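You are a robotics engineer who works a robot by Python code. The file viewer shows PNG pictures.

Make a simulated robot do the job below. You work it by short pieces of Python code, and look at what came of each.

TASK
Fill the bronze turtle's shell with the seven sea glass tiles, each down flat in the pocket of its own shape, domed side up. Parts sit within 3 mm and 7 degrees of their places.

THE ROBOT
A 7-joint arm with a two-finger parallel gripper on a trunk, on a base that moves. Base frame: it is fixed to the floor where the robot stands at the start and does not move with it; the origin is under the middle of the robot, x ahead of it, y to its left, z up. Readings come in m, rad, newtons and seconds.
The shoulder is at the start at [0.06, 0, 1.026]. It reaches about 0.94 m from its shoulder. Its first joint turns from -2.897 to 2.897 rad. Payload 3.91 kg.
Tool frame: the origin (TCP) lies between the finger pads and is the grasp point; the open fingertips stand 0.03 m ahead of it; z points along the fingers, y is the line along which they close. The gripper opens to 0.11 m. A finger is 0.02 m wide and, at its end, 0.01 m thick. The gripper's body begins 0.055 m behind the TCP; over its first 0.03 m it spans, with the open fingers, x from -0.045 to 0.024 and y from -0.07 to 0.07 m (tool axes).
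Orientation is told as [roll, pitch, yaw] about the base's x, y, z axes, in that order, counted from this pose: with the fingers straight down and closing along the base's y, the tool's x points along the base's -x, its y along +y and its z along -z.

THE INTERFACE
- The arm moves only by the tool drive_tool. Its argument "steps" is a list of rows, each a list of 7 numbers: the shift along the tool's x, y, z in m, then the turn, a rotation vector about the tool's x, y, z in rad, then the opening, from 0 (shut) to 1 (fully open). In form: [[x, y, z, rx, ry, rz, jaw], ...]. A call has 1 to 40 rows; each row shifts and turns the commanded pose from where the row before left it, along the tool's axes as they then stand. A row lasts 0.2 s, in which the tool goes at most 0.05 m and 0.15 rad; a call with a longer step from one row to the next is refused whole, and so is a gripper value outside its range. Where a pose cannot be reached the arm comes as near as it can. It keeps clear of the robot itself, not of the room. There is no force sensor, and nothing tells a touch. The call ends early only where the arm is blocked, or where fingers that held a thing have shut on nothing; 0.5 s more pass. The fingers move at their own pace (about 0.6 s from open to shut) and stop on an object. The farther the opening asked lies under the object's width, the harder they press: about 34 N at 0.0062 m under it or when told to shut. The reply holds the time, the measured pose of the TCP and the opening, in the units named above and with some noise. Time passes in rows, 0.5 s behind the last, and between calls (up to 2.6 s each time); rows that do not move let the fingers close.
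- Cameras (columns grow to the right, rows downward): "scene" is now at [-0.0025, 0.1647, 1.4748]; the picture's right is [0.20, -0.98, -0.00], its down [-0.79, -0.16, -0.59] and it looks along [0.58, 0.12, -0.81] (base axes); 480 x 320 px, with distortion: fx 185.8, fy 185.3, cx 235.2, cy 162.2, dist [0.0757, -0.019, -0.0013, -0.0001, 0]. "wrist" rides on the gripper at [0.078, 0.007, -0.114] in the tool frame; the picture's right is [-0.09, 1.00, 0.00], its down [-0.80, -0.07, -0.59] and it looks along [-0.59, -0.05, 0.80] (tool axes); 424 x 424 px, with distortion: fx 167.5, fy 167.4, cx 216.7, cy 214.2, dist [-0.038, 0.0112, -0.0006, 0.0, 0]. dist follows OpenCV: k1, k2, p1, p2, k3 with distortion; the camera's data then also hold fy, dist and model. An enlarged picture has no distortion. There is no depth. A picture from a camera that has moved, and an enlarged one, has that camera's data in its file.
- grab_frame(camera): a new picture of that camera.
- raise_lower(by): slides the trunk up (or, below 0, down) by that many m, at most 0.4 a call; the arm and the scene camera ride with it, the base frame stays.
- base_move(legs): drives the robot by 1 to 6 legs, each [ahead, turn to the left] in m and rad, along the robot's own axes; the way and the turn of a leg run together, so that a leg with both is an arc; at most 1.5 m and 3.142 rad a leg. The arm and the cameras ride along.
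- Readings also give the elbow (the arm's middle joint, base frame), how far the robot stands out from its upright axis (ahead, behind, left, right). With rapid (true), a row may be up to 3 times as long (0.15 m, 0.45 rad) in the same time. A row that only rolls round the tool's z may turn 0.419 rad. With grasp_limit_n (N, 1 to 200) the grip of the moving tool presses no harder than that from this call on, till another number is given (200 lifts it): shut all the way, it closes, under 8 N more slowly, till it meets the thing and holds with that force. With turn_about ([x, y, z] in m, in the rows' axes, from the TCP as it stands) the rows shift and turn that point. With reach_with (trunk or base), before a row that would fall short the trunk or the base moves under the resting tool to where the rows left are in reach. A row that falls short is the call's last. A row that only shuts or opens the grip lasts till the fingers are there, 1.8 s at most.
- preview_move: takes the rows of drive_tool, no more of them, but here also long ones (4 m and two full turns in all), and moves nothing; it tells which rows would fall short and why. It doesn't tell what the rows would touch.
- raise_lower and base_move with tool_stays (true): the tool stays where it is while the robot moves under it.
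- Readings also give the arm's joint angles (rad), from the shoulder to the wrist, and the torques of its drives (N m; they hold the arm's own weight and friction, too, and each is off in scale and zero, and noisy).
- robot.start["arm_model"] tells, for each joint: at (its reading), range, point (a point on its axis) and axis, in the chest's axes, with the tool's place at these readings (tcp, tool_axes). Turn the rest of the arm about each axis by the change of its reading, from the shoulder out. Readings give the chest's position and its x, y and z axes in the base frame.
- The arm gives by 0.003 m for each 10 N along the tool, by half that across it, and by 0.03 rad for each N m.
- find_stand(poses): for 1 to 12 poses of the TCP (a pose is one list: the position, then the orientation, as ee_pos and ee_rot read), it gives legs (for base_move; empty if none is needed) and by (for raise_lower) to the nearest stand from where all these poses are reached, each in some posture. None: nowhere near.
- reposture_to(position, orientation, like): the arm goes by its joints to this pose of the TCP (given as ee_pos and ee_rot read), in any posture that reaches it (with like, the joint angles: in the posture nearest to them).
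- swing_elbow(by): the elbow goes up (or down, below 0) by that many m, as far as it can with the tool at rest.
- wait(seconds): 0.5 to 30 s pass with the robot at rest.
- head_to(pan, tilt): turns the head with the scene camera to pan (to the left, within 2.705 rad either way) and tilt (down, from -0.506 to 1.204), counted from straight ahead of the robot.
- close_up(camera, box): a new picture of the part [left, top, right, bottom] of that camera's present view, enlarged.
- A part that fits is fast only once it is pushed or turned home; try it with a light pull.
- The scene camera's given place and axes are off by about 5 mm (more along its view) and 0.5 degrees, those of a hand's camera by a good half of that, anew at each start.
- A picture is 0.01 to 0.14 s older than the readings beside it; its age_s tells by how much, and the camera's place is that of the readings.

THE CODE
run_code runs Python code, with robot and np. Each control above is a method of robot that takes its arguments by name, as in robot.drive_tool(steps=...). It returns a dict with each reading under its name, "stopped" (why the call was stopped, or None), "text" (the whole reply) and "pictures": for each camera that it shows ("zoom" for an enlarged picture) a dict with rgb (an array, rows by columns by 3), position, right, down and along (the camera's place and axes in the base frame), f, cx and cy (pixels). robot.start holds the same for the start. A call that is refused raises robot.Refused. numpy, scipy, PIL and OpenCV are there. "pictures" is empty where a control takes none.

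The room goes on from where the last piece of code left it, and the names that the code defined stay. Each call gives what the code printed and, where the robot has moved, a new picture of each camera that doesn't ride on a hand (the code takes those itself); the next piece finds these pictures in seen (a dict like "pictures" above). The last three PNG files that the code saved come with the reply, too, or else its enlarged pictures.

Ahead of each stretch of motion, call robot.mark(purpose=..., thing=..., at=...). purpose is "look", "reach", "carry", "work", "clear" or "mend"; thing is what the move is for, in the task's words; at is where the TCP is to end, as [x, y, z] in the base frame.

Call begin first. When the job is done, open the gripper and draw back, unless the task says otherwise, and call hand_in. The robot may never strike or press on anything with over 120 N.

Request:
begin()

```text
The code runs in /workdir/runs/start0.
time: 0.0
ee_pos: [0.3281, -0.2583, 1.0585]
ee_rot: [0.001, 0.0, 0.001]
opening: 0.11
joint angles: [-1.087, -0.684, -1.375, 2.058, -0.696, 1.314, -0.024]
joint torques: [-0.34, 9.5, 6.02, -6.34, 0.08, 0.06, 0.12]
elbow: [-0.0152, -0.2267, 1.3258]
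trunk travel left (down, up): [-0.471, 0.139]
robot x, y, heading: [0.0014, 0.0022, -0.001]
stands out: [0.374, 0.25, 0.258, 0.328]
chest position: [-0.0007, 0.0011, 1.0262]
chest axes: [[1.0, 0.0, 0.0], [0.0, 1.0, 0.0001], [0.0, -0.0001, 1.0]]
head pan, tilt: [0.197, 0.939]
at 0 s; pictures: scene
```

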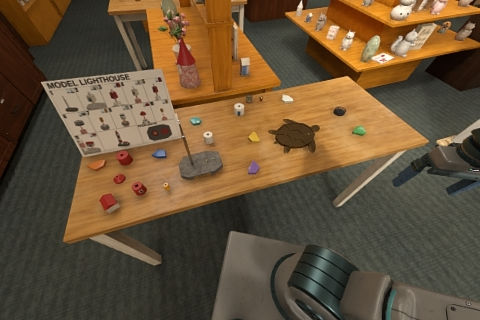

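```python
from PIL import Image
import cv2
s=robot.start
for k,v in s.items():
    if k!='pictures': print(k,v)
for k,p in s['pictures'].items():
    print(k,{a:(b if a!='rgb' else b.shape) for a,b in p.items()})
def save(p,name,sc=1):
    im=Image.fromarray(np.asarray(p['rgb'] if isinstance(p,dict) else p).astype(np.uint8))
    if sc!=1: im=im.resize((int(im.width*sc),int(im.height*sc)),Image.LANCZOS)
    im.save(name)
r=robot.grab_frame(camera='scene'); save(r['pictures']['scene'],'a.png',3)
r=robot.close_up(camera='scene',box=[230,80,390,186]); print(r['text']); print({a:(b if a!='rgb' else b.shape) for a,b in r['pictures']['zoom'].items()}); save(r['pictures']['zoom'],'b.png')
r=robot.grab_frame(camera='wrist'); save(r['pictures']['wrist'],'c.png',2)
```

```text
stopped None
text time: 0.0
ee_pos: [0.3281, -0.2583, 1.0585]
ee_rot: [0.001, 0.0, 0.001]
opening: 0.11
joint angles: [-1.087, -0.684, -1.375, 2.058, -0.696, 1.314, -0.024]
joint torques: [-0.34, 9.5, 6.02, -6.34, 0.08, 0.06, 0.12]
elbow: [-0.0152, -0.2267, 1.3258]
trunk travel left (down, up): [-0.471, 0.139]
robot x, y, heading: [0.0014, 0.0022, -0.001]
stands out: [0.374, 0.25, 0.258, 0.328]
chest position: [-0.0007, 0.0011, 1.0262]
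chest axes: [[1.0, 0.0, 0.0], [0.0, 1.0, 0.0001], [0.0, -0.0001, 1.0]]
head pan, tilt: [0.197, 0.939]
time 0.0
ee_pos [0.3281, -0.2583, 1.0585]
ee_rot [0.001, 0.0, 0.001]
opening 0.11
joint angles [-1.087, -0.684, -1.375, 2.058, -0.696, 1.314, -0.024]
joint torques [-0.34, 9.5, 6.02, -6.34, 0.08, 0.06, 0.12]
elbow [-0.0152, -0.2267, 1.3258]
trunk travel left (down, up) [-0.471, 0.139]
robot x, y, heading [0.0014, 0.0022, -0.001]
stands out [0.374, 0.25, 0.258, 0.328]
chest position [-0.0007, 0.0011, 1.0262]
chest axes [[1.0, 0.0, 0.0], [0.0, 1.0, 0.0001], [0.0, -0.0001, 1.0]]
head pan, tilt [0.197, 0.939]
arm_model {'at': [-1.08717, -0.68487, -1.37584, 2.05687, -0.69674, 1.31423, -0.02461], 'range': [[-2.86234, 2.86234], [-1.46608, 2.05949], [-2.56563, 2.56563], [0.03491, 2.56563], [-2.86234, 2.86234], [-2.00713, 2.00713], [-3.00197, 3.00197]], 'point': [[0.06, 0.0, -0.1599], [0.06, 0.0001, 0.0001], [0.0265, -0.0638, 0.0884], [-0.0163, -0.225, 0.299], [0.0988, -0.2521, 0.2987], [0.3289, -0.2578, 0.2383], [0.3289, -0.2578, 0.1683]], 'axis': [[0.0, -0.0001, -1.0], [-0.8854, 0.4649, 0.0], [-0.2941, -0.56, 0.7746], [0.1817, 0.7629, 0.6205], [0.967, -0.0241, -0.2535], [0.0249, 0.9997, -0.0002], [0.0002, -0.0002, -1.0]], 'slides': [False, False, False, False, False, False, False], 'tcp': [0.329, -0.2579, 0.0333], 'tool_axes': [[-1.0, 0.0002, -0.0002], [0.0002, 1.0, -0.0002], [0.0002, -0.0002, -1.0]]}
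scene {'position': array([-0.0025,  0.1647,  1.4748]), 'right': array([ 1.961e-01, -9.806e-01, -1.000e-04]), 'down': array([-0.7913, -0.1582, -0.5906]), 'along': array([ 0.5791,  0.1158, -0.807 ]), 'f': 185.8, 'cx': 235.2, 'cy': 162.2, 'fy': 185.3, 'dist': array([ 0.0757, -0.019 , -0.0013, -0.0001,  0.    ]), 'model': 'radial', 'age_s': 0.044, 'rgb': (320, 480, 3)}
wrist {'position': array([ 0.2508, -0.2506,  1.172 ]), 'right': array([0.0877, 0.9961, 0.001 ]), 'down': array([ 0.8009, -0.071 ,  0.5946]), 'along': array([ 0.5924, -0.0513, -0.804 ]), 'f': 167.5, 'cx': 216.7, 'cy': 214.2, 'fy': 167.4, 'dist': array([-0.038 ,  0.0112, -0.0006,  0.    ,  0.    ]), 'model': 'radial', 'age_s': 0.022, 'rgb': (424, 424, 3)}
3.05 times; it has an f, cx and cy of its own
{'position': array([-0.0025,  0.1647,  1.4748]), 'right': array([ 1.961e-01, -9.806e-01, -1.000e-04]), 'down': array([-0.7913, -0.1582, -0.5906]), 'along': array([ 0.5791,  0.1158, -0.807 ]), 'f': 565.9, 'cx': 21.4, 'cy': 247.2, 'age_s': 0.044, 'rgb': (320, 480, 3)}
at 0 s; pictures: a.png, b.png, c.png
```

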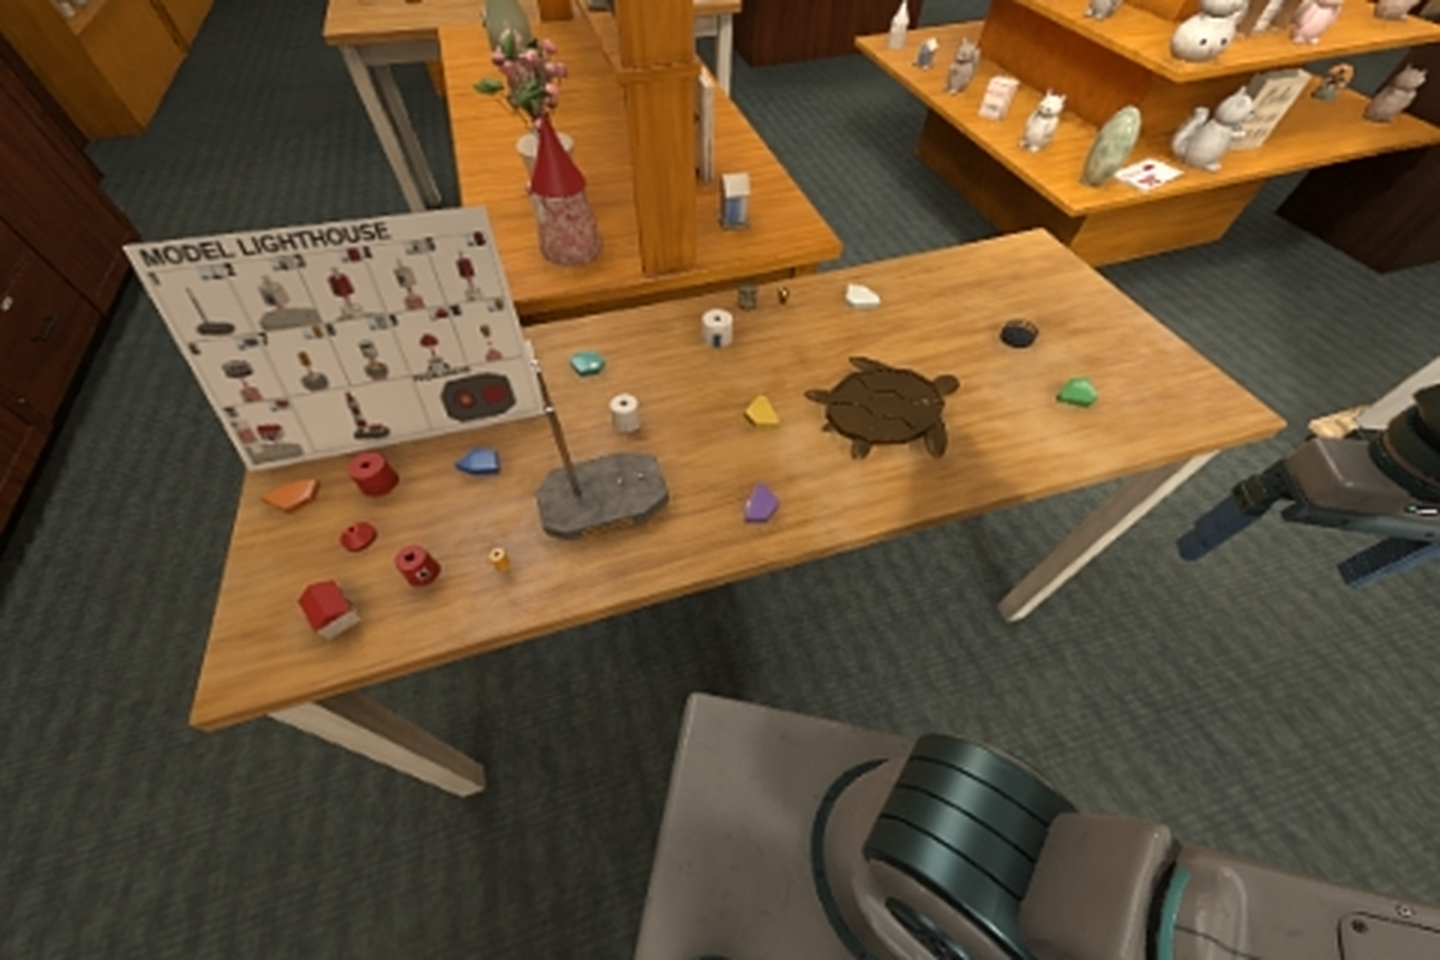

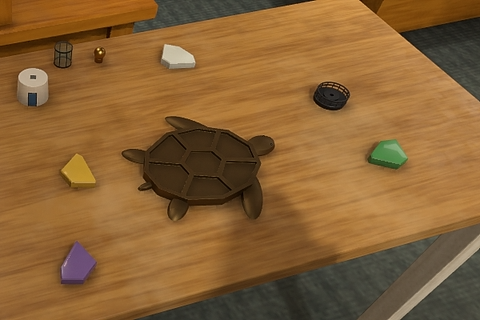

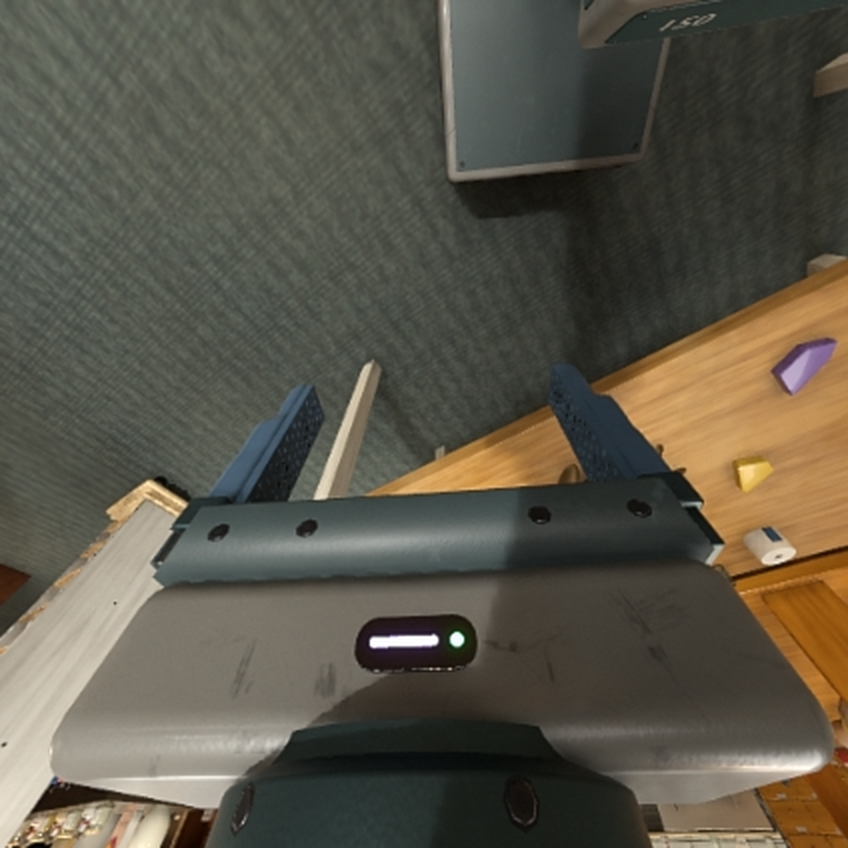

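```python
px0={'orange':(97,165),'blue':(160,154),'teal':(196,121),'yellow':(254,137),'purple':(254,168),'white':(287,99),'green':(359,130),'turtle':(295,135)}
Z0={}
def zoom(cam,c,w,h=None,n=1):
    if h is None: h=w*2/3 if cam=='scene' else w
    acc=[]
    for i in range(n):
        p=robot.close_up(camera=cam,box=[c[0]-w/2,c[1]-h/2,c[0]+w/2,c[1]+h/2])['pictures']['zoom']
        acc.append(p['rgb'].astype(np.float32))
    p=dict(p); p['rgb']=np.mean(acc,0)
    return p
for k,c in px0.items():
    Z0[k]=zoom('scene',c,66 if k=='turtle' else 36,n=4)
    print(k,Z0[k]['f'],Z0[k]['rgb'].shape)
ks=list(px0)
rows=[np.hstack([Z0[k]['rgb'] for k in ks[i:i+3]]+([np.zeros((320,480,3))] if i==6 else [])) for i in (0,3,6)]
save(np.vstack(rows),'a.png')
save(Z0['turtle'],'b.png',3)
S0=robot.grab_frame(camera='scene')['pictures']['scene']; W0=robot.grab_frame(camera='wrist')['pictures']['wrist']
```

```text
orange 2540.0 (320, 480, 3)
blue 2490.4 (320, 480, 3)
teal 2490.4 (320, 480, 3)
yellow 2474.2 (320, 480, 3)
purple 2474.2 (320, 480, 3)
white 2498.5 (320, 480, 3)
green 2506.7 (320, 480, 3)
turtle 1355.6 (320, 480, 3)
at 0 s; pictures: a.png, b.png
```

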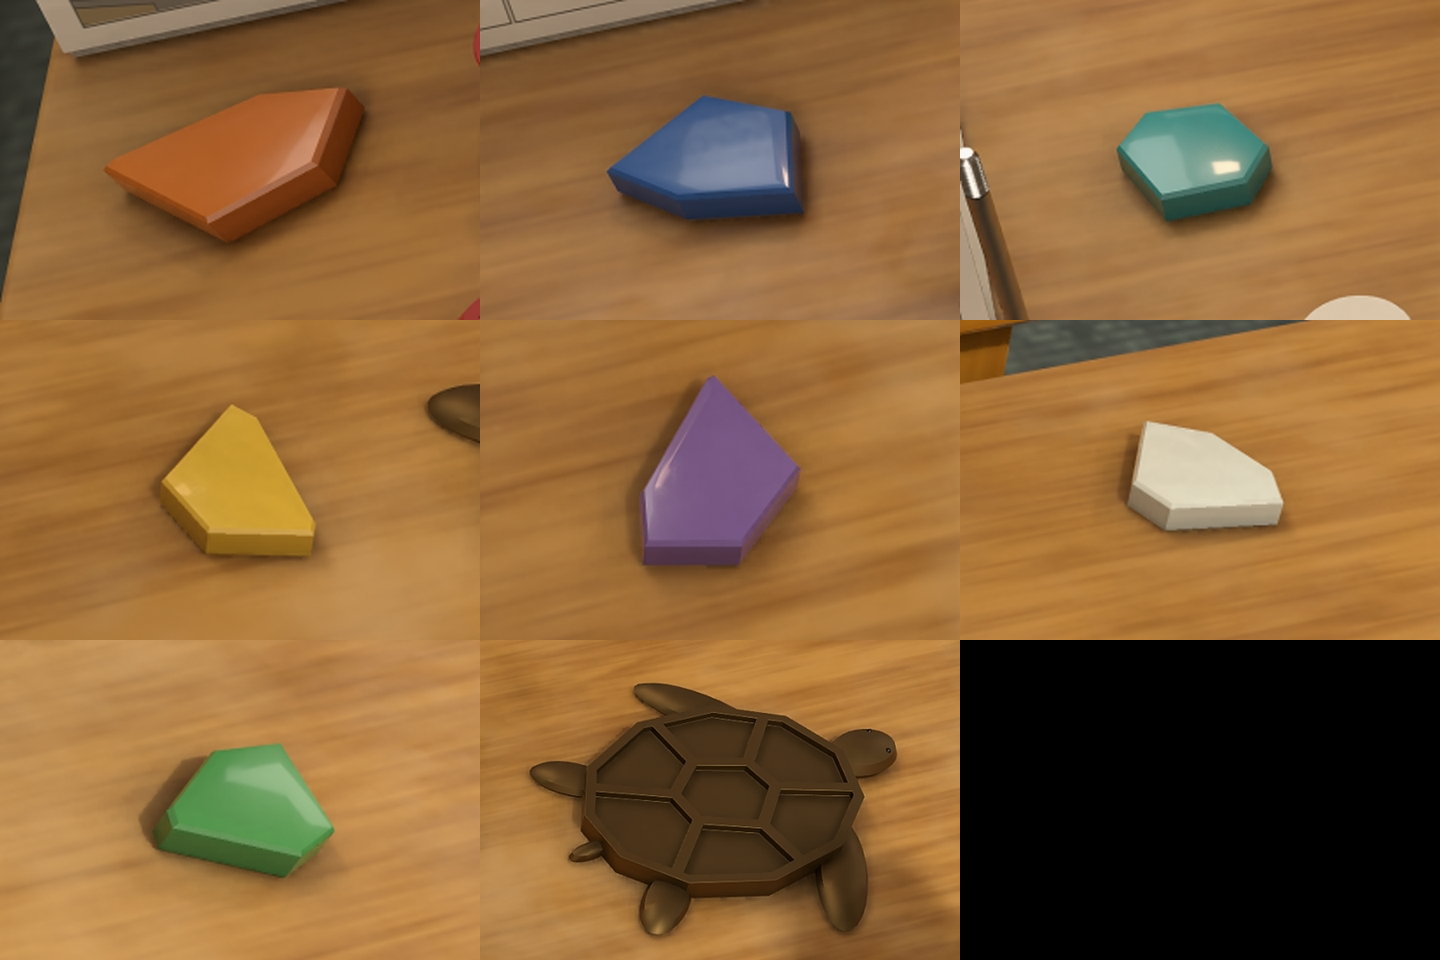

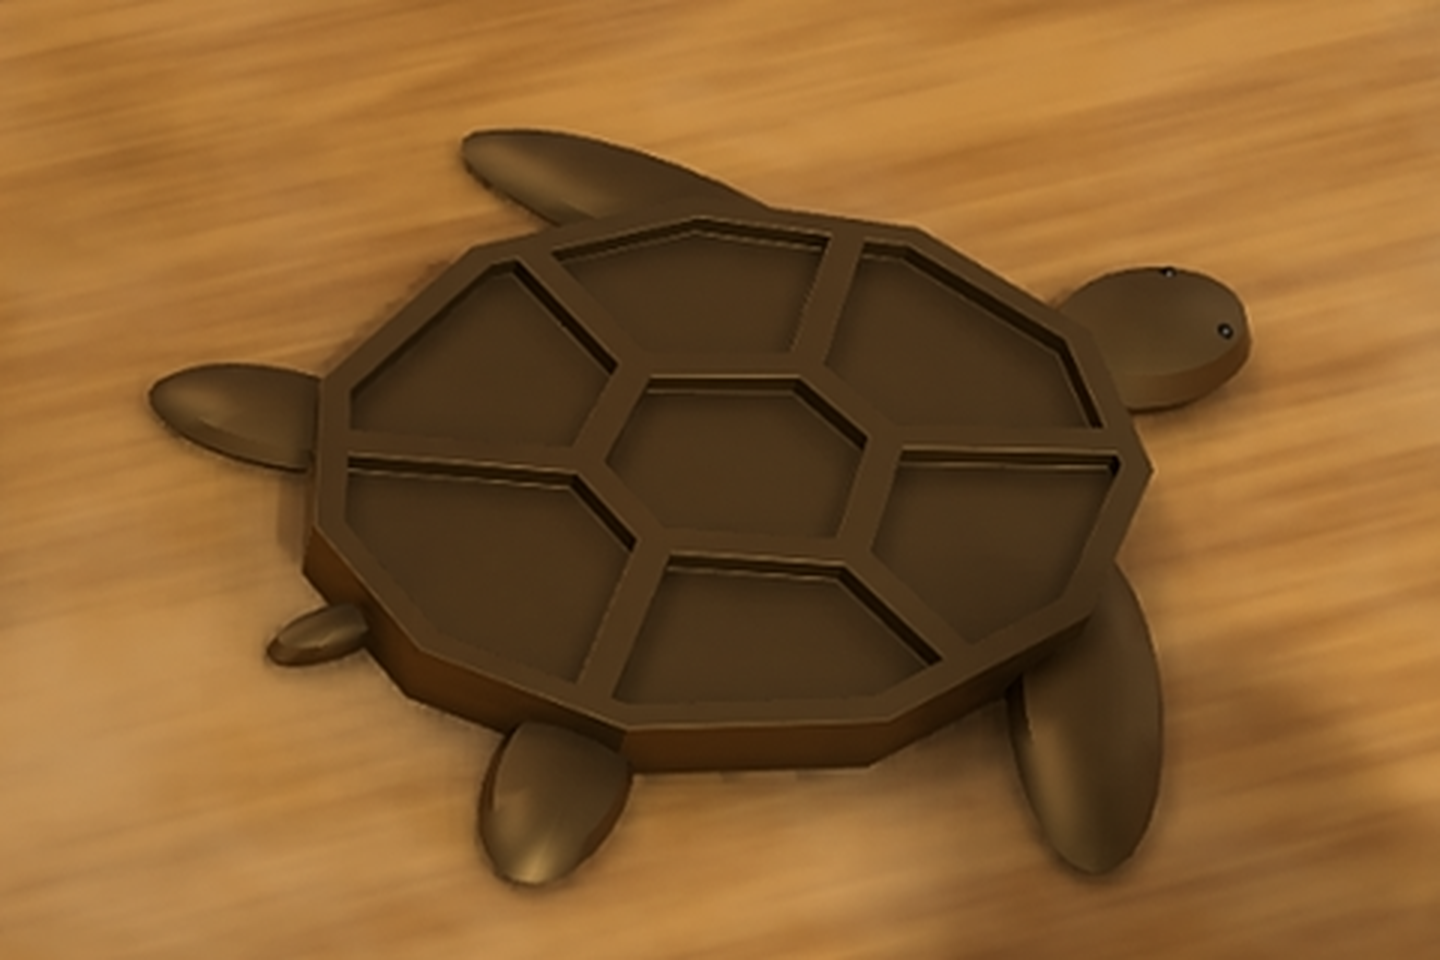

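```python
ZW0={}
for k,c in {'purple':(402,183),'yellow':(376,237),'lh':(384,273)}.items():
    ZW0[k]=zoom('wrist',c,42,n=4)
    print({a:b for a,b in ZW0[k].items() if a!='rgb'})
save(np.hstack([ZW0[k]['rgb'] for k in ['purple','yellow']]),'a.png',2)
save(np.hstack([Z0[k]['rgb'] for k in ['purple','yellow']]),'b.png',2)
```

```text
{'position': array([ 0.2508, -0.2506,  1.172 ]), 'right': array([0.0877, 0.9961, 0.001 ]), 'down': array([ 0.8009, -0.071 ,  0.5946]), 'along': array([ 0.5924, -0.0513, -0.804 ]), 'f': 1603.2, 'cx': -1616.0, 'cy': 519.1, 'age_s': 0.022}
{'position': array([ 0.2508, -0.2506,  1.172 ]), 'right': array([0.0877, 0.9961, 0.001 ]), 'down': array([ 0.8009, -0.071 ,  0.5946]), 'along': array([ 0.5924, -0.0513, -0.804 ]), 'f': 1587.9, 'cx': -1339.2, 'cy': -11.8, 'age_s': 0.022}
{'position': array([ 0.2508, -0.2506,  1.172 ]), 'right': array([0.0877, 0.9961, 0.001 ]), 'down': array([ 0.8009, -0.071 ,  0.5946]), 'along': array([ 0.5924, -0.0513, -0.804 ]), 'f': 1591.0, 'cx': -1424.5, 'cy': -365.3, 'age_s': 0.022}
at 0 s; pictures: a.png, b.png
```

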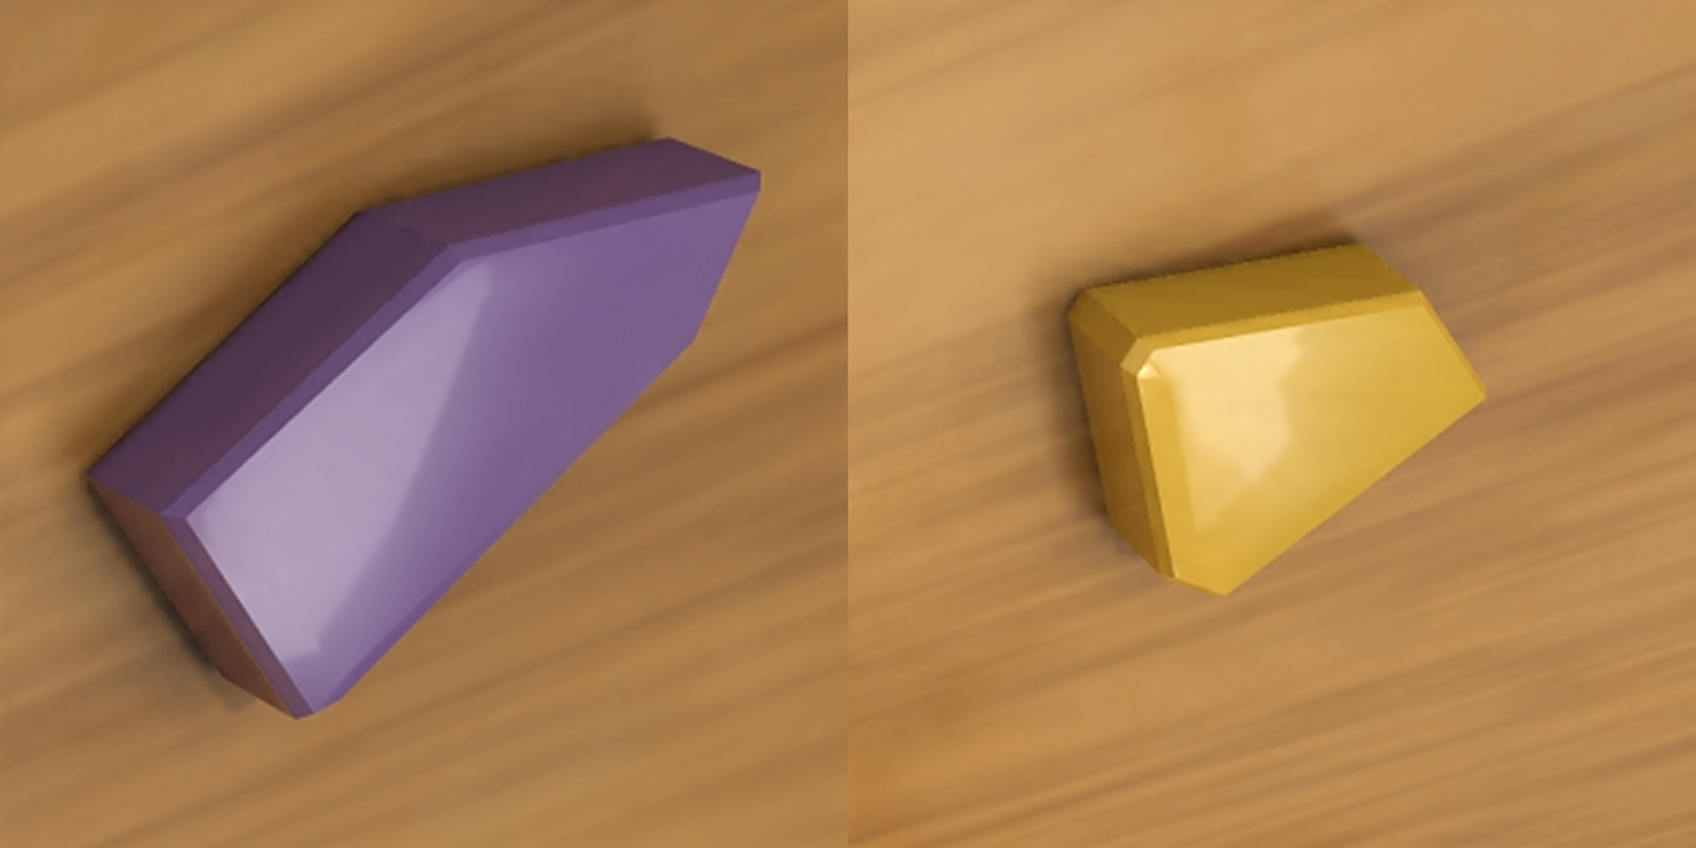

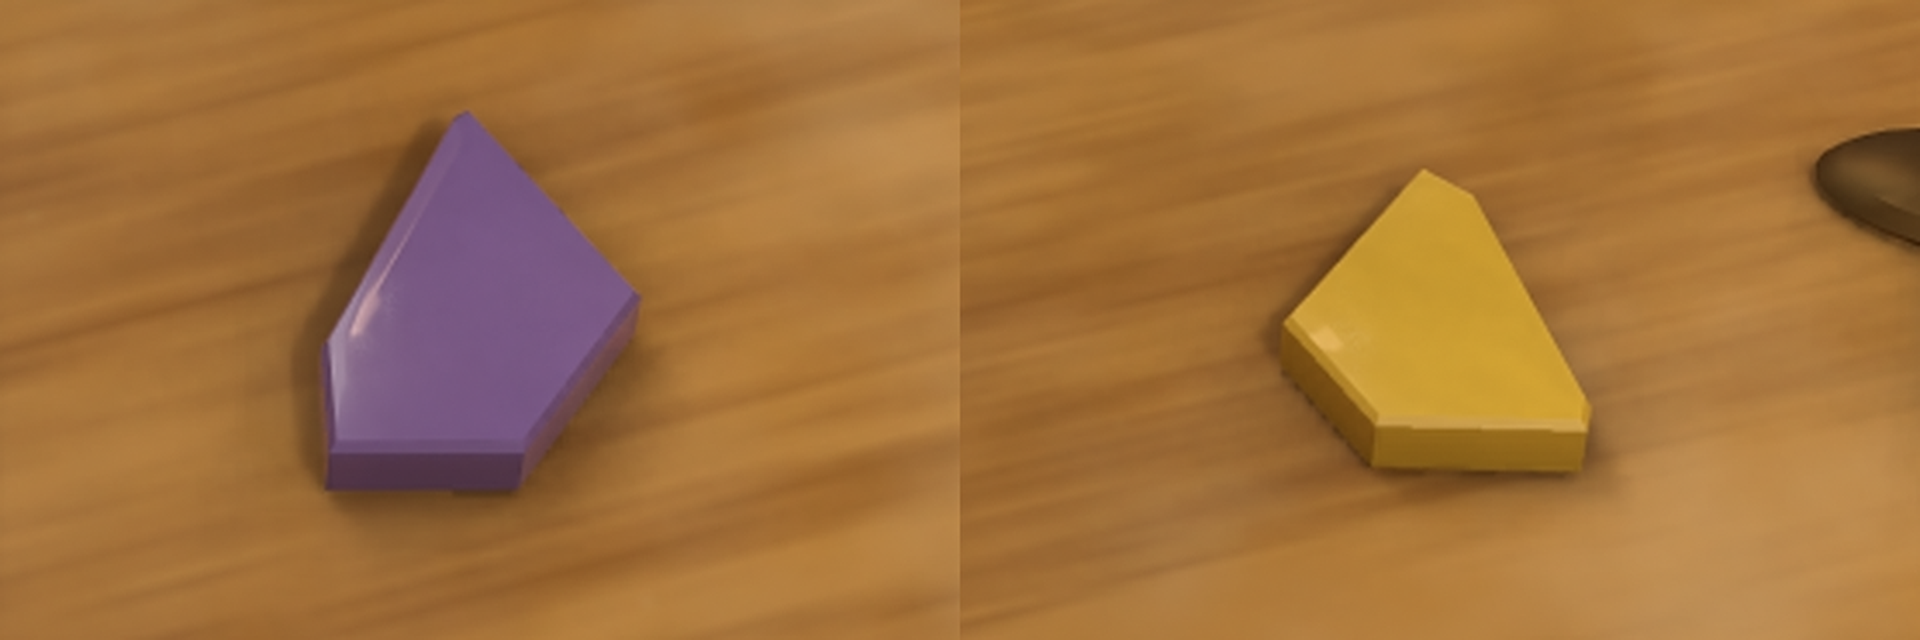

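```python
np.set_printoptions(precision=4,suppress=True,linewidth=150)
def ray(p,uv):
    x=(uv[0]-p['cx'])/p['f']; y=(uv[1]-p['cy'])/p.get('fy',p['f'])
    if 'dist' in p:
        K=np.array([[p['f'],0,p['cx']],[0,p['fy'],p['cy']],[0,0,1]])
        x,y=cv2.undistortPoints(np.array([[uv]],float),K,np.array(p['dist'],float))[0,0]
    d=p['right']*x+p['down']*y+p['along']
    return np.array(p['position']),d/np.linalg.norm(d)
def onz(p,uv,z):
    o,d=ray(p,uv); return o+d*(z-o[2])/d[2]
def proj(p,P):
    P=np.atleast_2d(P)-p['position']
    z=P@p['along']; x=P@p['right']/z; y=P@p['down']/z
    if 'dist' in p:
        k1,k2,p1,p2,k3=p['dist']; r2=x*x+y*y; f=1+k1*r2+k2*r2*r2+k3*r2**3
        x,y=x*f+2*p1*x*y+p2*(r2+2*x*x),y*f+p1*(r2+2*y*y)+2*p2*x*y
    return np.c_[x*p['f']+p['cx'],y*p.get('fy',p['f'])+p['cy']]
def tri(obs):
    A=np.zeros((3,3));b=np.zeros(3);rs=[ray(p,uv) for p,uv in obs]
    for o,d in rs:
        M=np.eye(3)-np.outer(d,d);A+=M;b+=M@o
    X=np.linalg.solve(A,b)
    return X,[round(float(np.linalg.norm(np.cross(X-o,d))),4) for o,d in rs]
h=lambda a,b:(a/2,b/2)
for w,s_ in [((668,138),(328,490)),((360,212),(521,490)),((760,173),(330,453)),((450,243),(524,454)),((165,515),(640,297)),((297,717),(465,115))]:
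    print(tri([(ZW0['purple'],h(*w)),(Z0['purple'],h(*s_))]))
for w,s_ in [((1360-848,243),(1372-960,466)),((1421-848,291),(1375-960,426)),((1087-848,289),(1581-960,472)),((1141-848,336),(1585-960,432))]:
    print(tri([(ZW0['yellow'],h(*w)),(Z0['yellow'],h(*s_))]))
```

```text
(array([0.4279, 0.1939, 0.8056]), [0.0019, 0.0019])
(array([0.4344, 0.1636, 0.805 ]), [0.002, 0.002])
(array([0.428 , 0.1942, 0.8161]), [0.0019, 0.0019])
(array([0.434 , 0.164 , 0.8159]), [0.0019, 0.0019])
(array([0.4677, 0.1495, 0.8161]), [0.002, 0.002])
(array([0.4995, 0.1825, 0.8155]), [0.0023, 0.0023])
(array([0.6118, 0.207 , 0.8054]), [0.0021, 0.0021])
(array([0.6116, 0.2072, 0.8163]), [0.0022, 0.0022])
(array([0.6177, 0.1695, 0.8056]), [0.0022, 0.0022])
(array([0.6177, 0.1699, 0.8161]), [0.0022, 0.0022])
at 0 s; pictures: none, as the robot has not moved
```

```python
ZT=0.8053
def ortho(p,c,z,half,res):
    # image up = +x, left = +y
    if np.isscalar(half): half=(half,half)
    nx=int(2*half[0]/res); ny=int(2*half[1]/res)
    X=c[0]+half[0]-np.arange(nx)*res; Y=c[1]+half[1]-np.arange(ny)*res
    XX,YY=np.meshgrid(X,Y,indexing='ij')
    uv=proj(p,np.c_[XX.ravel(),YY.ravel(),np.full(XX.size,z)]).reshape(nx,ny,2).astype(np.float32)
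    return cv2.remap(np.asarray(p['rgb'],np.float32),uv[...,0],uv[...,1],cv2.INTER_CUBIC).clip(0,255)
mos=[zoom('scene',(u,v),120) for u in (90,190,290,390) for v in (100,165,230)]
c=(0.65,0.25);half=(0.45,0.8);res=0.001
acc=np.zeros((900,1600,3))
for p in mos:
    o=ortho(p,c,ZT,half,res); m=cv2.erode((o.sum(2)>0).astype(np.uint8),np.ones((7,7)))>0; acc[m]=o[m]
im=acc.astype(np.uint8).copy()
for x in np.arange(0.2,1.11,0.1):
    v=int((c[0]+half[0]-x)/res); cv2.line(im,(0,v),(1600,v),(255,255,255),1); cv2.putText(im,'%.1f'%x,(2,v-3),0,0.5,(255,255,0),1)
for y in np.arange(-0.5,1.01,0.1):
    u=int((c[1]+half[1]-y)/res); cv2.line(im,(u,0),(u,900),(255,255,255),1); cv2.putText(im,'%.1f'%y,(u+2,890),0,0.5,(255,255,0),1)
save(im,'a.png')
P0={k:onz(S0,v,ZT+0.008) for k,v in px0.items()}
print(P0)
save((ortho(Z0['turtle'],P0['turtle'],ZT+0.015,0.11,0.0002)*1.8).clip(0,255),'b.png')
o=[ortho(Z0[k],P0[k],ZT+0.0107,0.045,0.0002) for k in ks[:7]]
o.append(o[0]*0)
save(np.vstack([np.hstack(o[:4]),np.hstack(o[4:])]),'c.png')
```

```text
{'orange': array([0.3429, 0.8284, 0.8133]), 'blue': array([0.4506, 0.6006, 0.8133]), 'teal': array([0.6941, 0.5127, 0.8133]), 'yellow': array([0.6402, 0.1995, 0.8133]), 'purple': array([0.4576, 0.1741, 0.8133]), 'white': array([0.9745, 0.0554, 0.8133]), 'green': array([ 0.7816, -0.2949,  0.8133]), 'turtle': array([0.6914, 0.0052, 0.8133])}
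at 0 s; pictures: a.png, b.png, c.png
```

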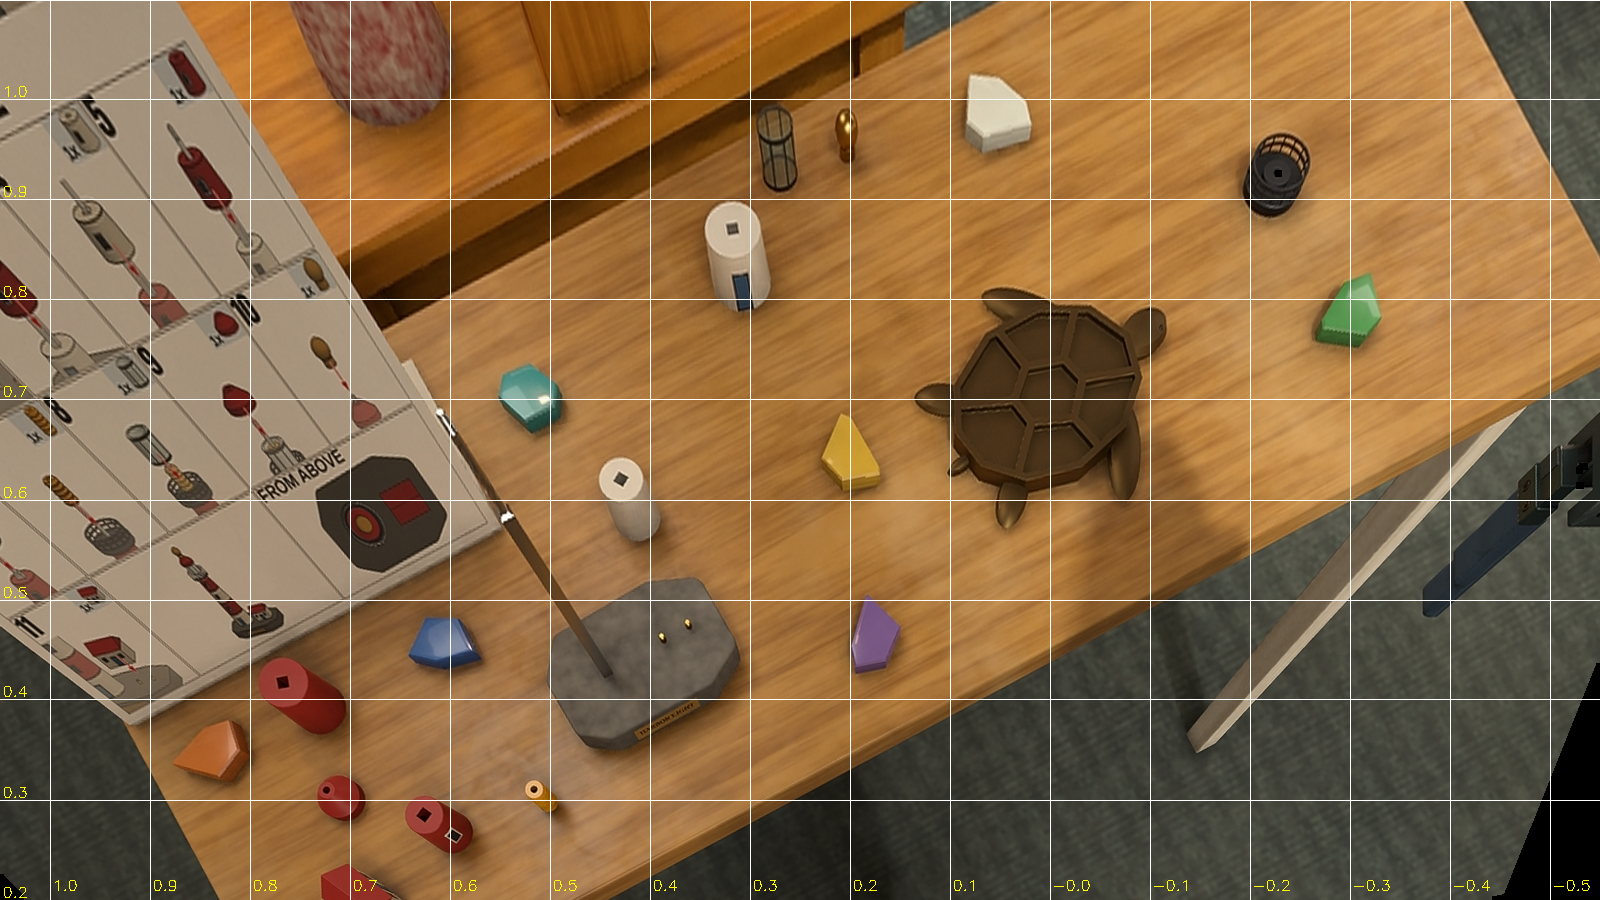

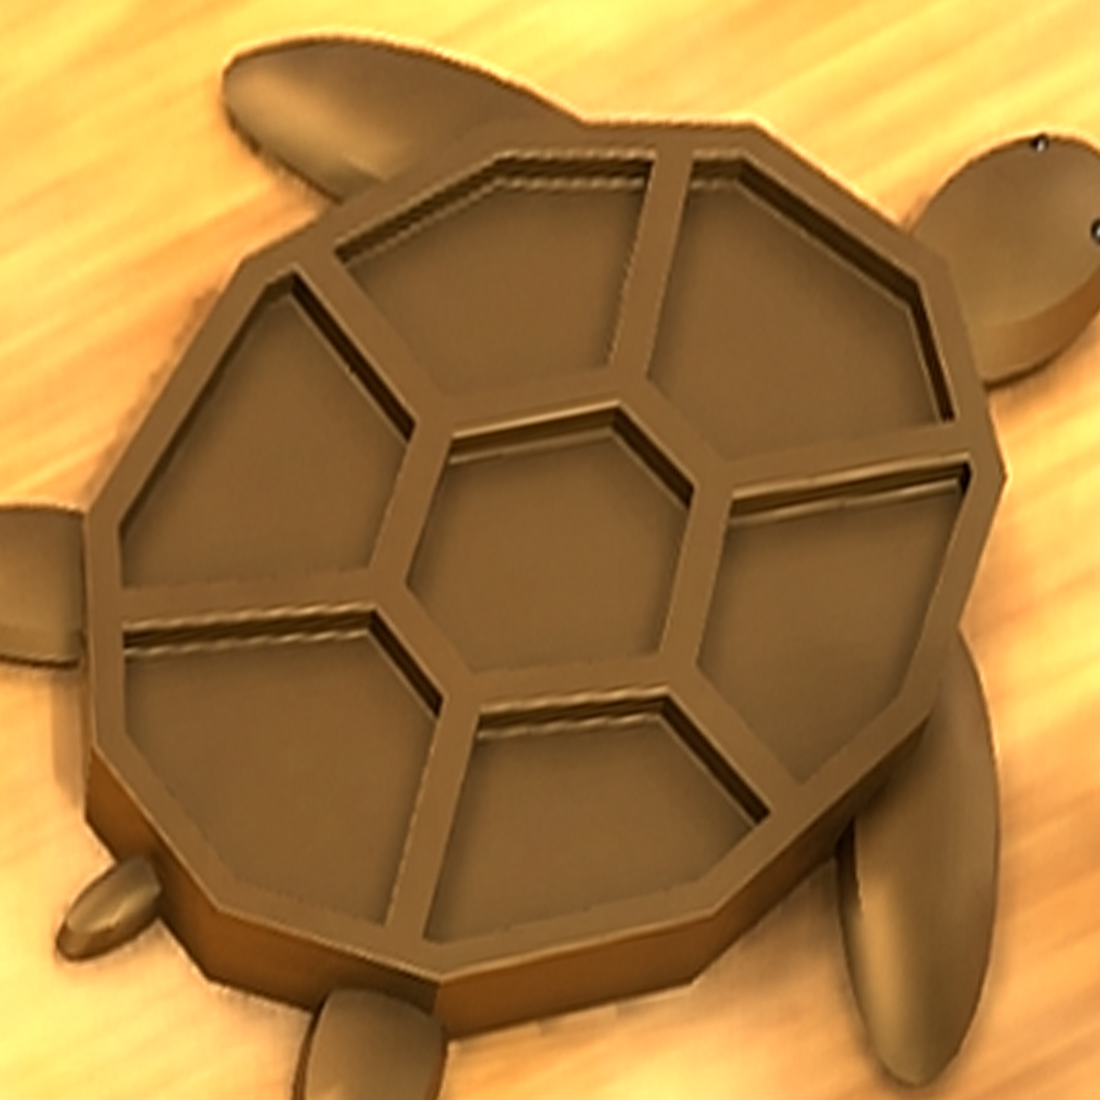

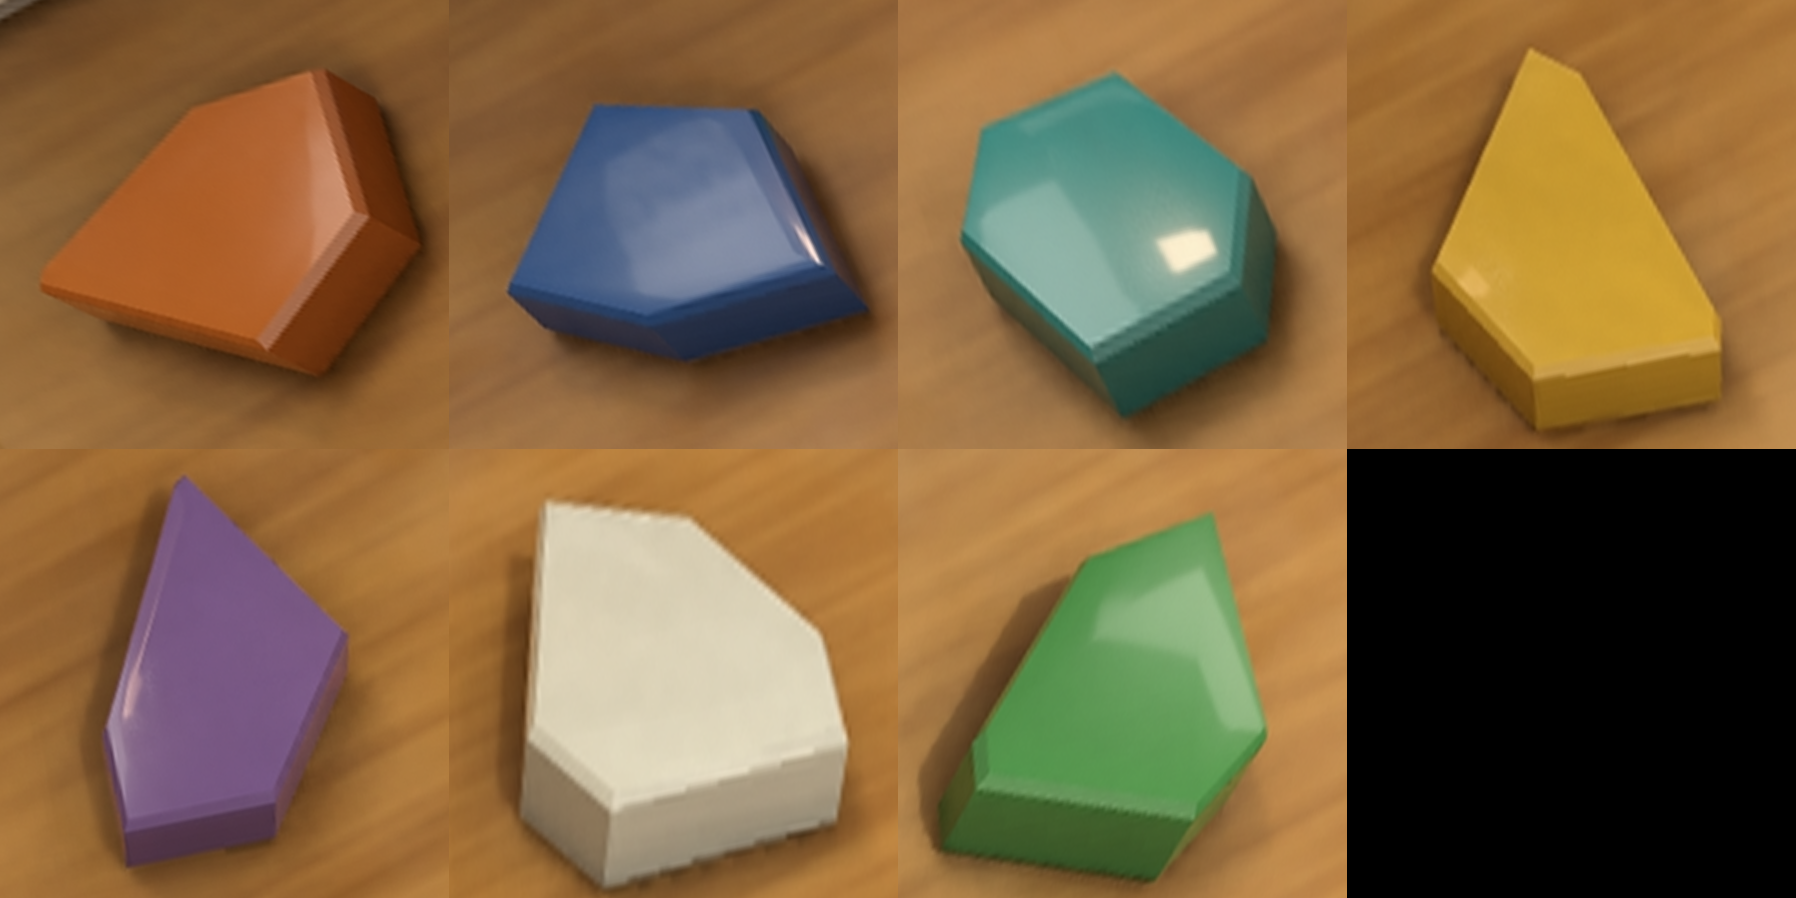

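```python
def o2w(px,c,half,res): 
    px=np.array(px,float); return np.c_[c[0]+half-px[:,1]*res, c[1]+half-px[:,0]*res]
pk={'teal':[(452,435),(620,400),(696,482),(663,650),(472,675),(405,585)],
'blue':[(657,150),(610,366),(440,402),(335,250),(497,153)],
'green':[(957,422),(725,460),(645,378),(692,152),(745,152),(918,277)],
'orange':[(970,455),(972,472),(903,700),(797,790),(695,663),(731,492)],
'purple':[(422,938),(478,710),(668,684),(771,812),(700,892),(440,942)],
'white':[(386,925),(237,882),(127,733),(122,622),(376,606),(444,697)],
'yellow':[(122,590),(119,522),(265,283),(298,266),(418,422),(371,570)]}
PK0={k:o2w(v,P0['turtle'],0.11,0.0002) for k,v in pk.items()}
tl={'orange':[(41,290),(45,274),(190,108),(325,68),(368,217),(268,352)],
'blue':[(510,290),(595,106),(757,110),(835,272),(655,322)],
'teal':[(982,130),(1115,73),(1252,178),(1240,287),(1097,363),(961,240)],
'yellow':[(1530,48),(1580,75),(1720,320),(1720,350),(1535,378),(1433,268)],
'purple':[(183,476),(348,635),(275,803),(127,832),(105,735),(174,487)],
'white':[(546,503),(690,522),(820,634),(848,745),(612,812),(530,740)],
'green':[(1213,513),(1267,735),(1195,820),(975,785),(975,740),(1085,560)]}
TL0={}
for i,k in enumerate(ks[:7]):
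    TL0[k]=o2w(np.array(tl[k])-[449*(i%4),449*(i//4)],P0[k],0.045,0.0002)
def R2(a): return np.array([[np.cos(a),-np.sin(a)],[np.sin(a),np.cos(a)]])
def rigid(A,B):
    a=A-A.mean(0);b=B-B.mean(0);t=np.arctan2((a[:,0]*b[:,1]-a[:,1]*b[:,0]).sum(),(a*b).sum())
    T=B.mean(0)-R2(t)@A.mean(0);return t,T,np.sqrt(((A@R2(t).T+T-B)**2).sum(1).mean())
def centroid(P):
    Q=np.roll(P,-1,0);cr=P[:,0]*Q[:,1]-P[:,1]*Q[:,0];return ((P+Q)*cr[:,None]).sum(0)/(3*cr.sum())
def normals(P):
    e=np.roll(P,-1,0)-P;L=np.linalg.norm(e,axis=1);n=np.c_[e[:,1],-e[:,0]]/L[:,None]
    n*=np.sign(((P-P.mean(0))*n).sum(1))[:,None];return n,L
for k in TL0:
    res=[]
    for j in PK0:
        if len(PK0[j])==len(TL0[k]):
            for s_ in range(len(PK0[j])):
                t,T,e=rigid(np.roll(TL0[k],-s_,0),PK0[j]);res.append((round(e*1000,2),j,s_,round(np.degrees(t),1)))
    print(k,centroid(TL0[k]),[(float(a),b,c,float(d)) for a,b,c,d in sorted(res)[:3]])
    n,L=normals(TL0[k]);print('   normals',np.degrees(np.arctan2(n[:,1],n[:,0])).round(0),'len',(L*1000).round(0))
F0=[zoom('wrist',c,70,n=4) for c in [(140,215),(295,207)]]
save((np.hstack([f['rgb'] for f in F0])*1.6).clip(0,255),'a.png',2)
p=zoom('wrist',(320,104),208);save(p,'b.png',2);CH=p
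p=zoom('scene',(120,130),190);save(p,'c.png',3);SG=p
```

```text
orange [0.3443 0.8282] [(1.58, 'orange', 0, -156.0), (6.22, 'green', 3, -91.0), (7.94, 'yellow', 0, 14.7)]
   normals [  76.   49.   17.  -74. -127.  165.] len [ 3. 44. 28. 31. 34. 47.]
blue [0.4523 0.6012] [(2.02, 'blue', 0, -167.1), (6.81, 'blue', 3, 49.1), (7.75, 'blue', 2, -23.3)]
   normals [  65.   -1.  -64. -164.  168.] len [41. 32. 36. 37. 30.]
teal [0.6961 0.5158] [(1.34, 'teal', 1, 49.6), (2.5, 'teal', 4, -130.5), (6.75, 'teal', 2, 109.3)]
   normals [  23.  -37.  -96. -152.  138.   79.] len [29. 35. 22. 32. 37. 22.]
yellow [0.637  0.1999] [(1.48, 'yellow', 0, 118.9), (7.15, 'purple', 3, -113.1), (7.23, 'orange', 0, -51.9)]
   normals [ -28.  -60.  -90. -171.  133.   66.] len [11. 56.  6. 37. 30. 48.]
purple [0.4575 0.1761] [(1.96, 'purple', 0, 119.3), (7.65, 'yellow', 3, -8.9), (9.12, 'orange', 5, -52.8)]
   normals [ -44. -113. -169.  103.   74.   51.] len [46. 37. 30. 20. 51.  3.]
white [0.9769 0.0566] [(1.5, 'white', 0, 168.4), (6.14, 'green', 3, -0.8), (7.5, 'green', 5, 120.9)]
   normals [  -8.  -41.  -76. -164.  139.   86.] len [29. 34. 23. 49. 22. 48.]
green [ 0.7793 -0.2968] [(1.55, 'green', 0, -94.0), (6.13, 'orange', 3, -159.3), (7.07, 'white', 3, 75.3)]
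   normals [ -76. -130.  171.   90.   59.   20.] len [46. 22. 45.  9. 42. 27.]
at 0 s; pictures: a.png, b.png, c.png
```

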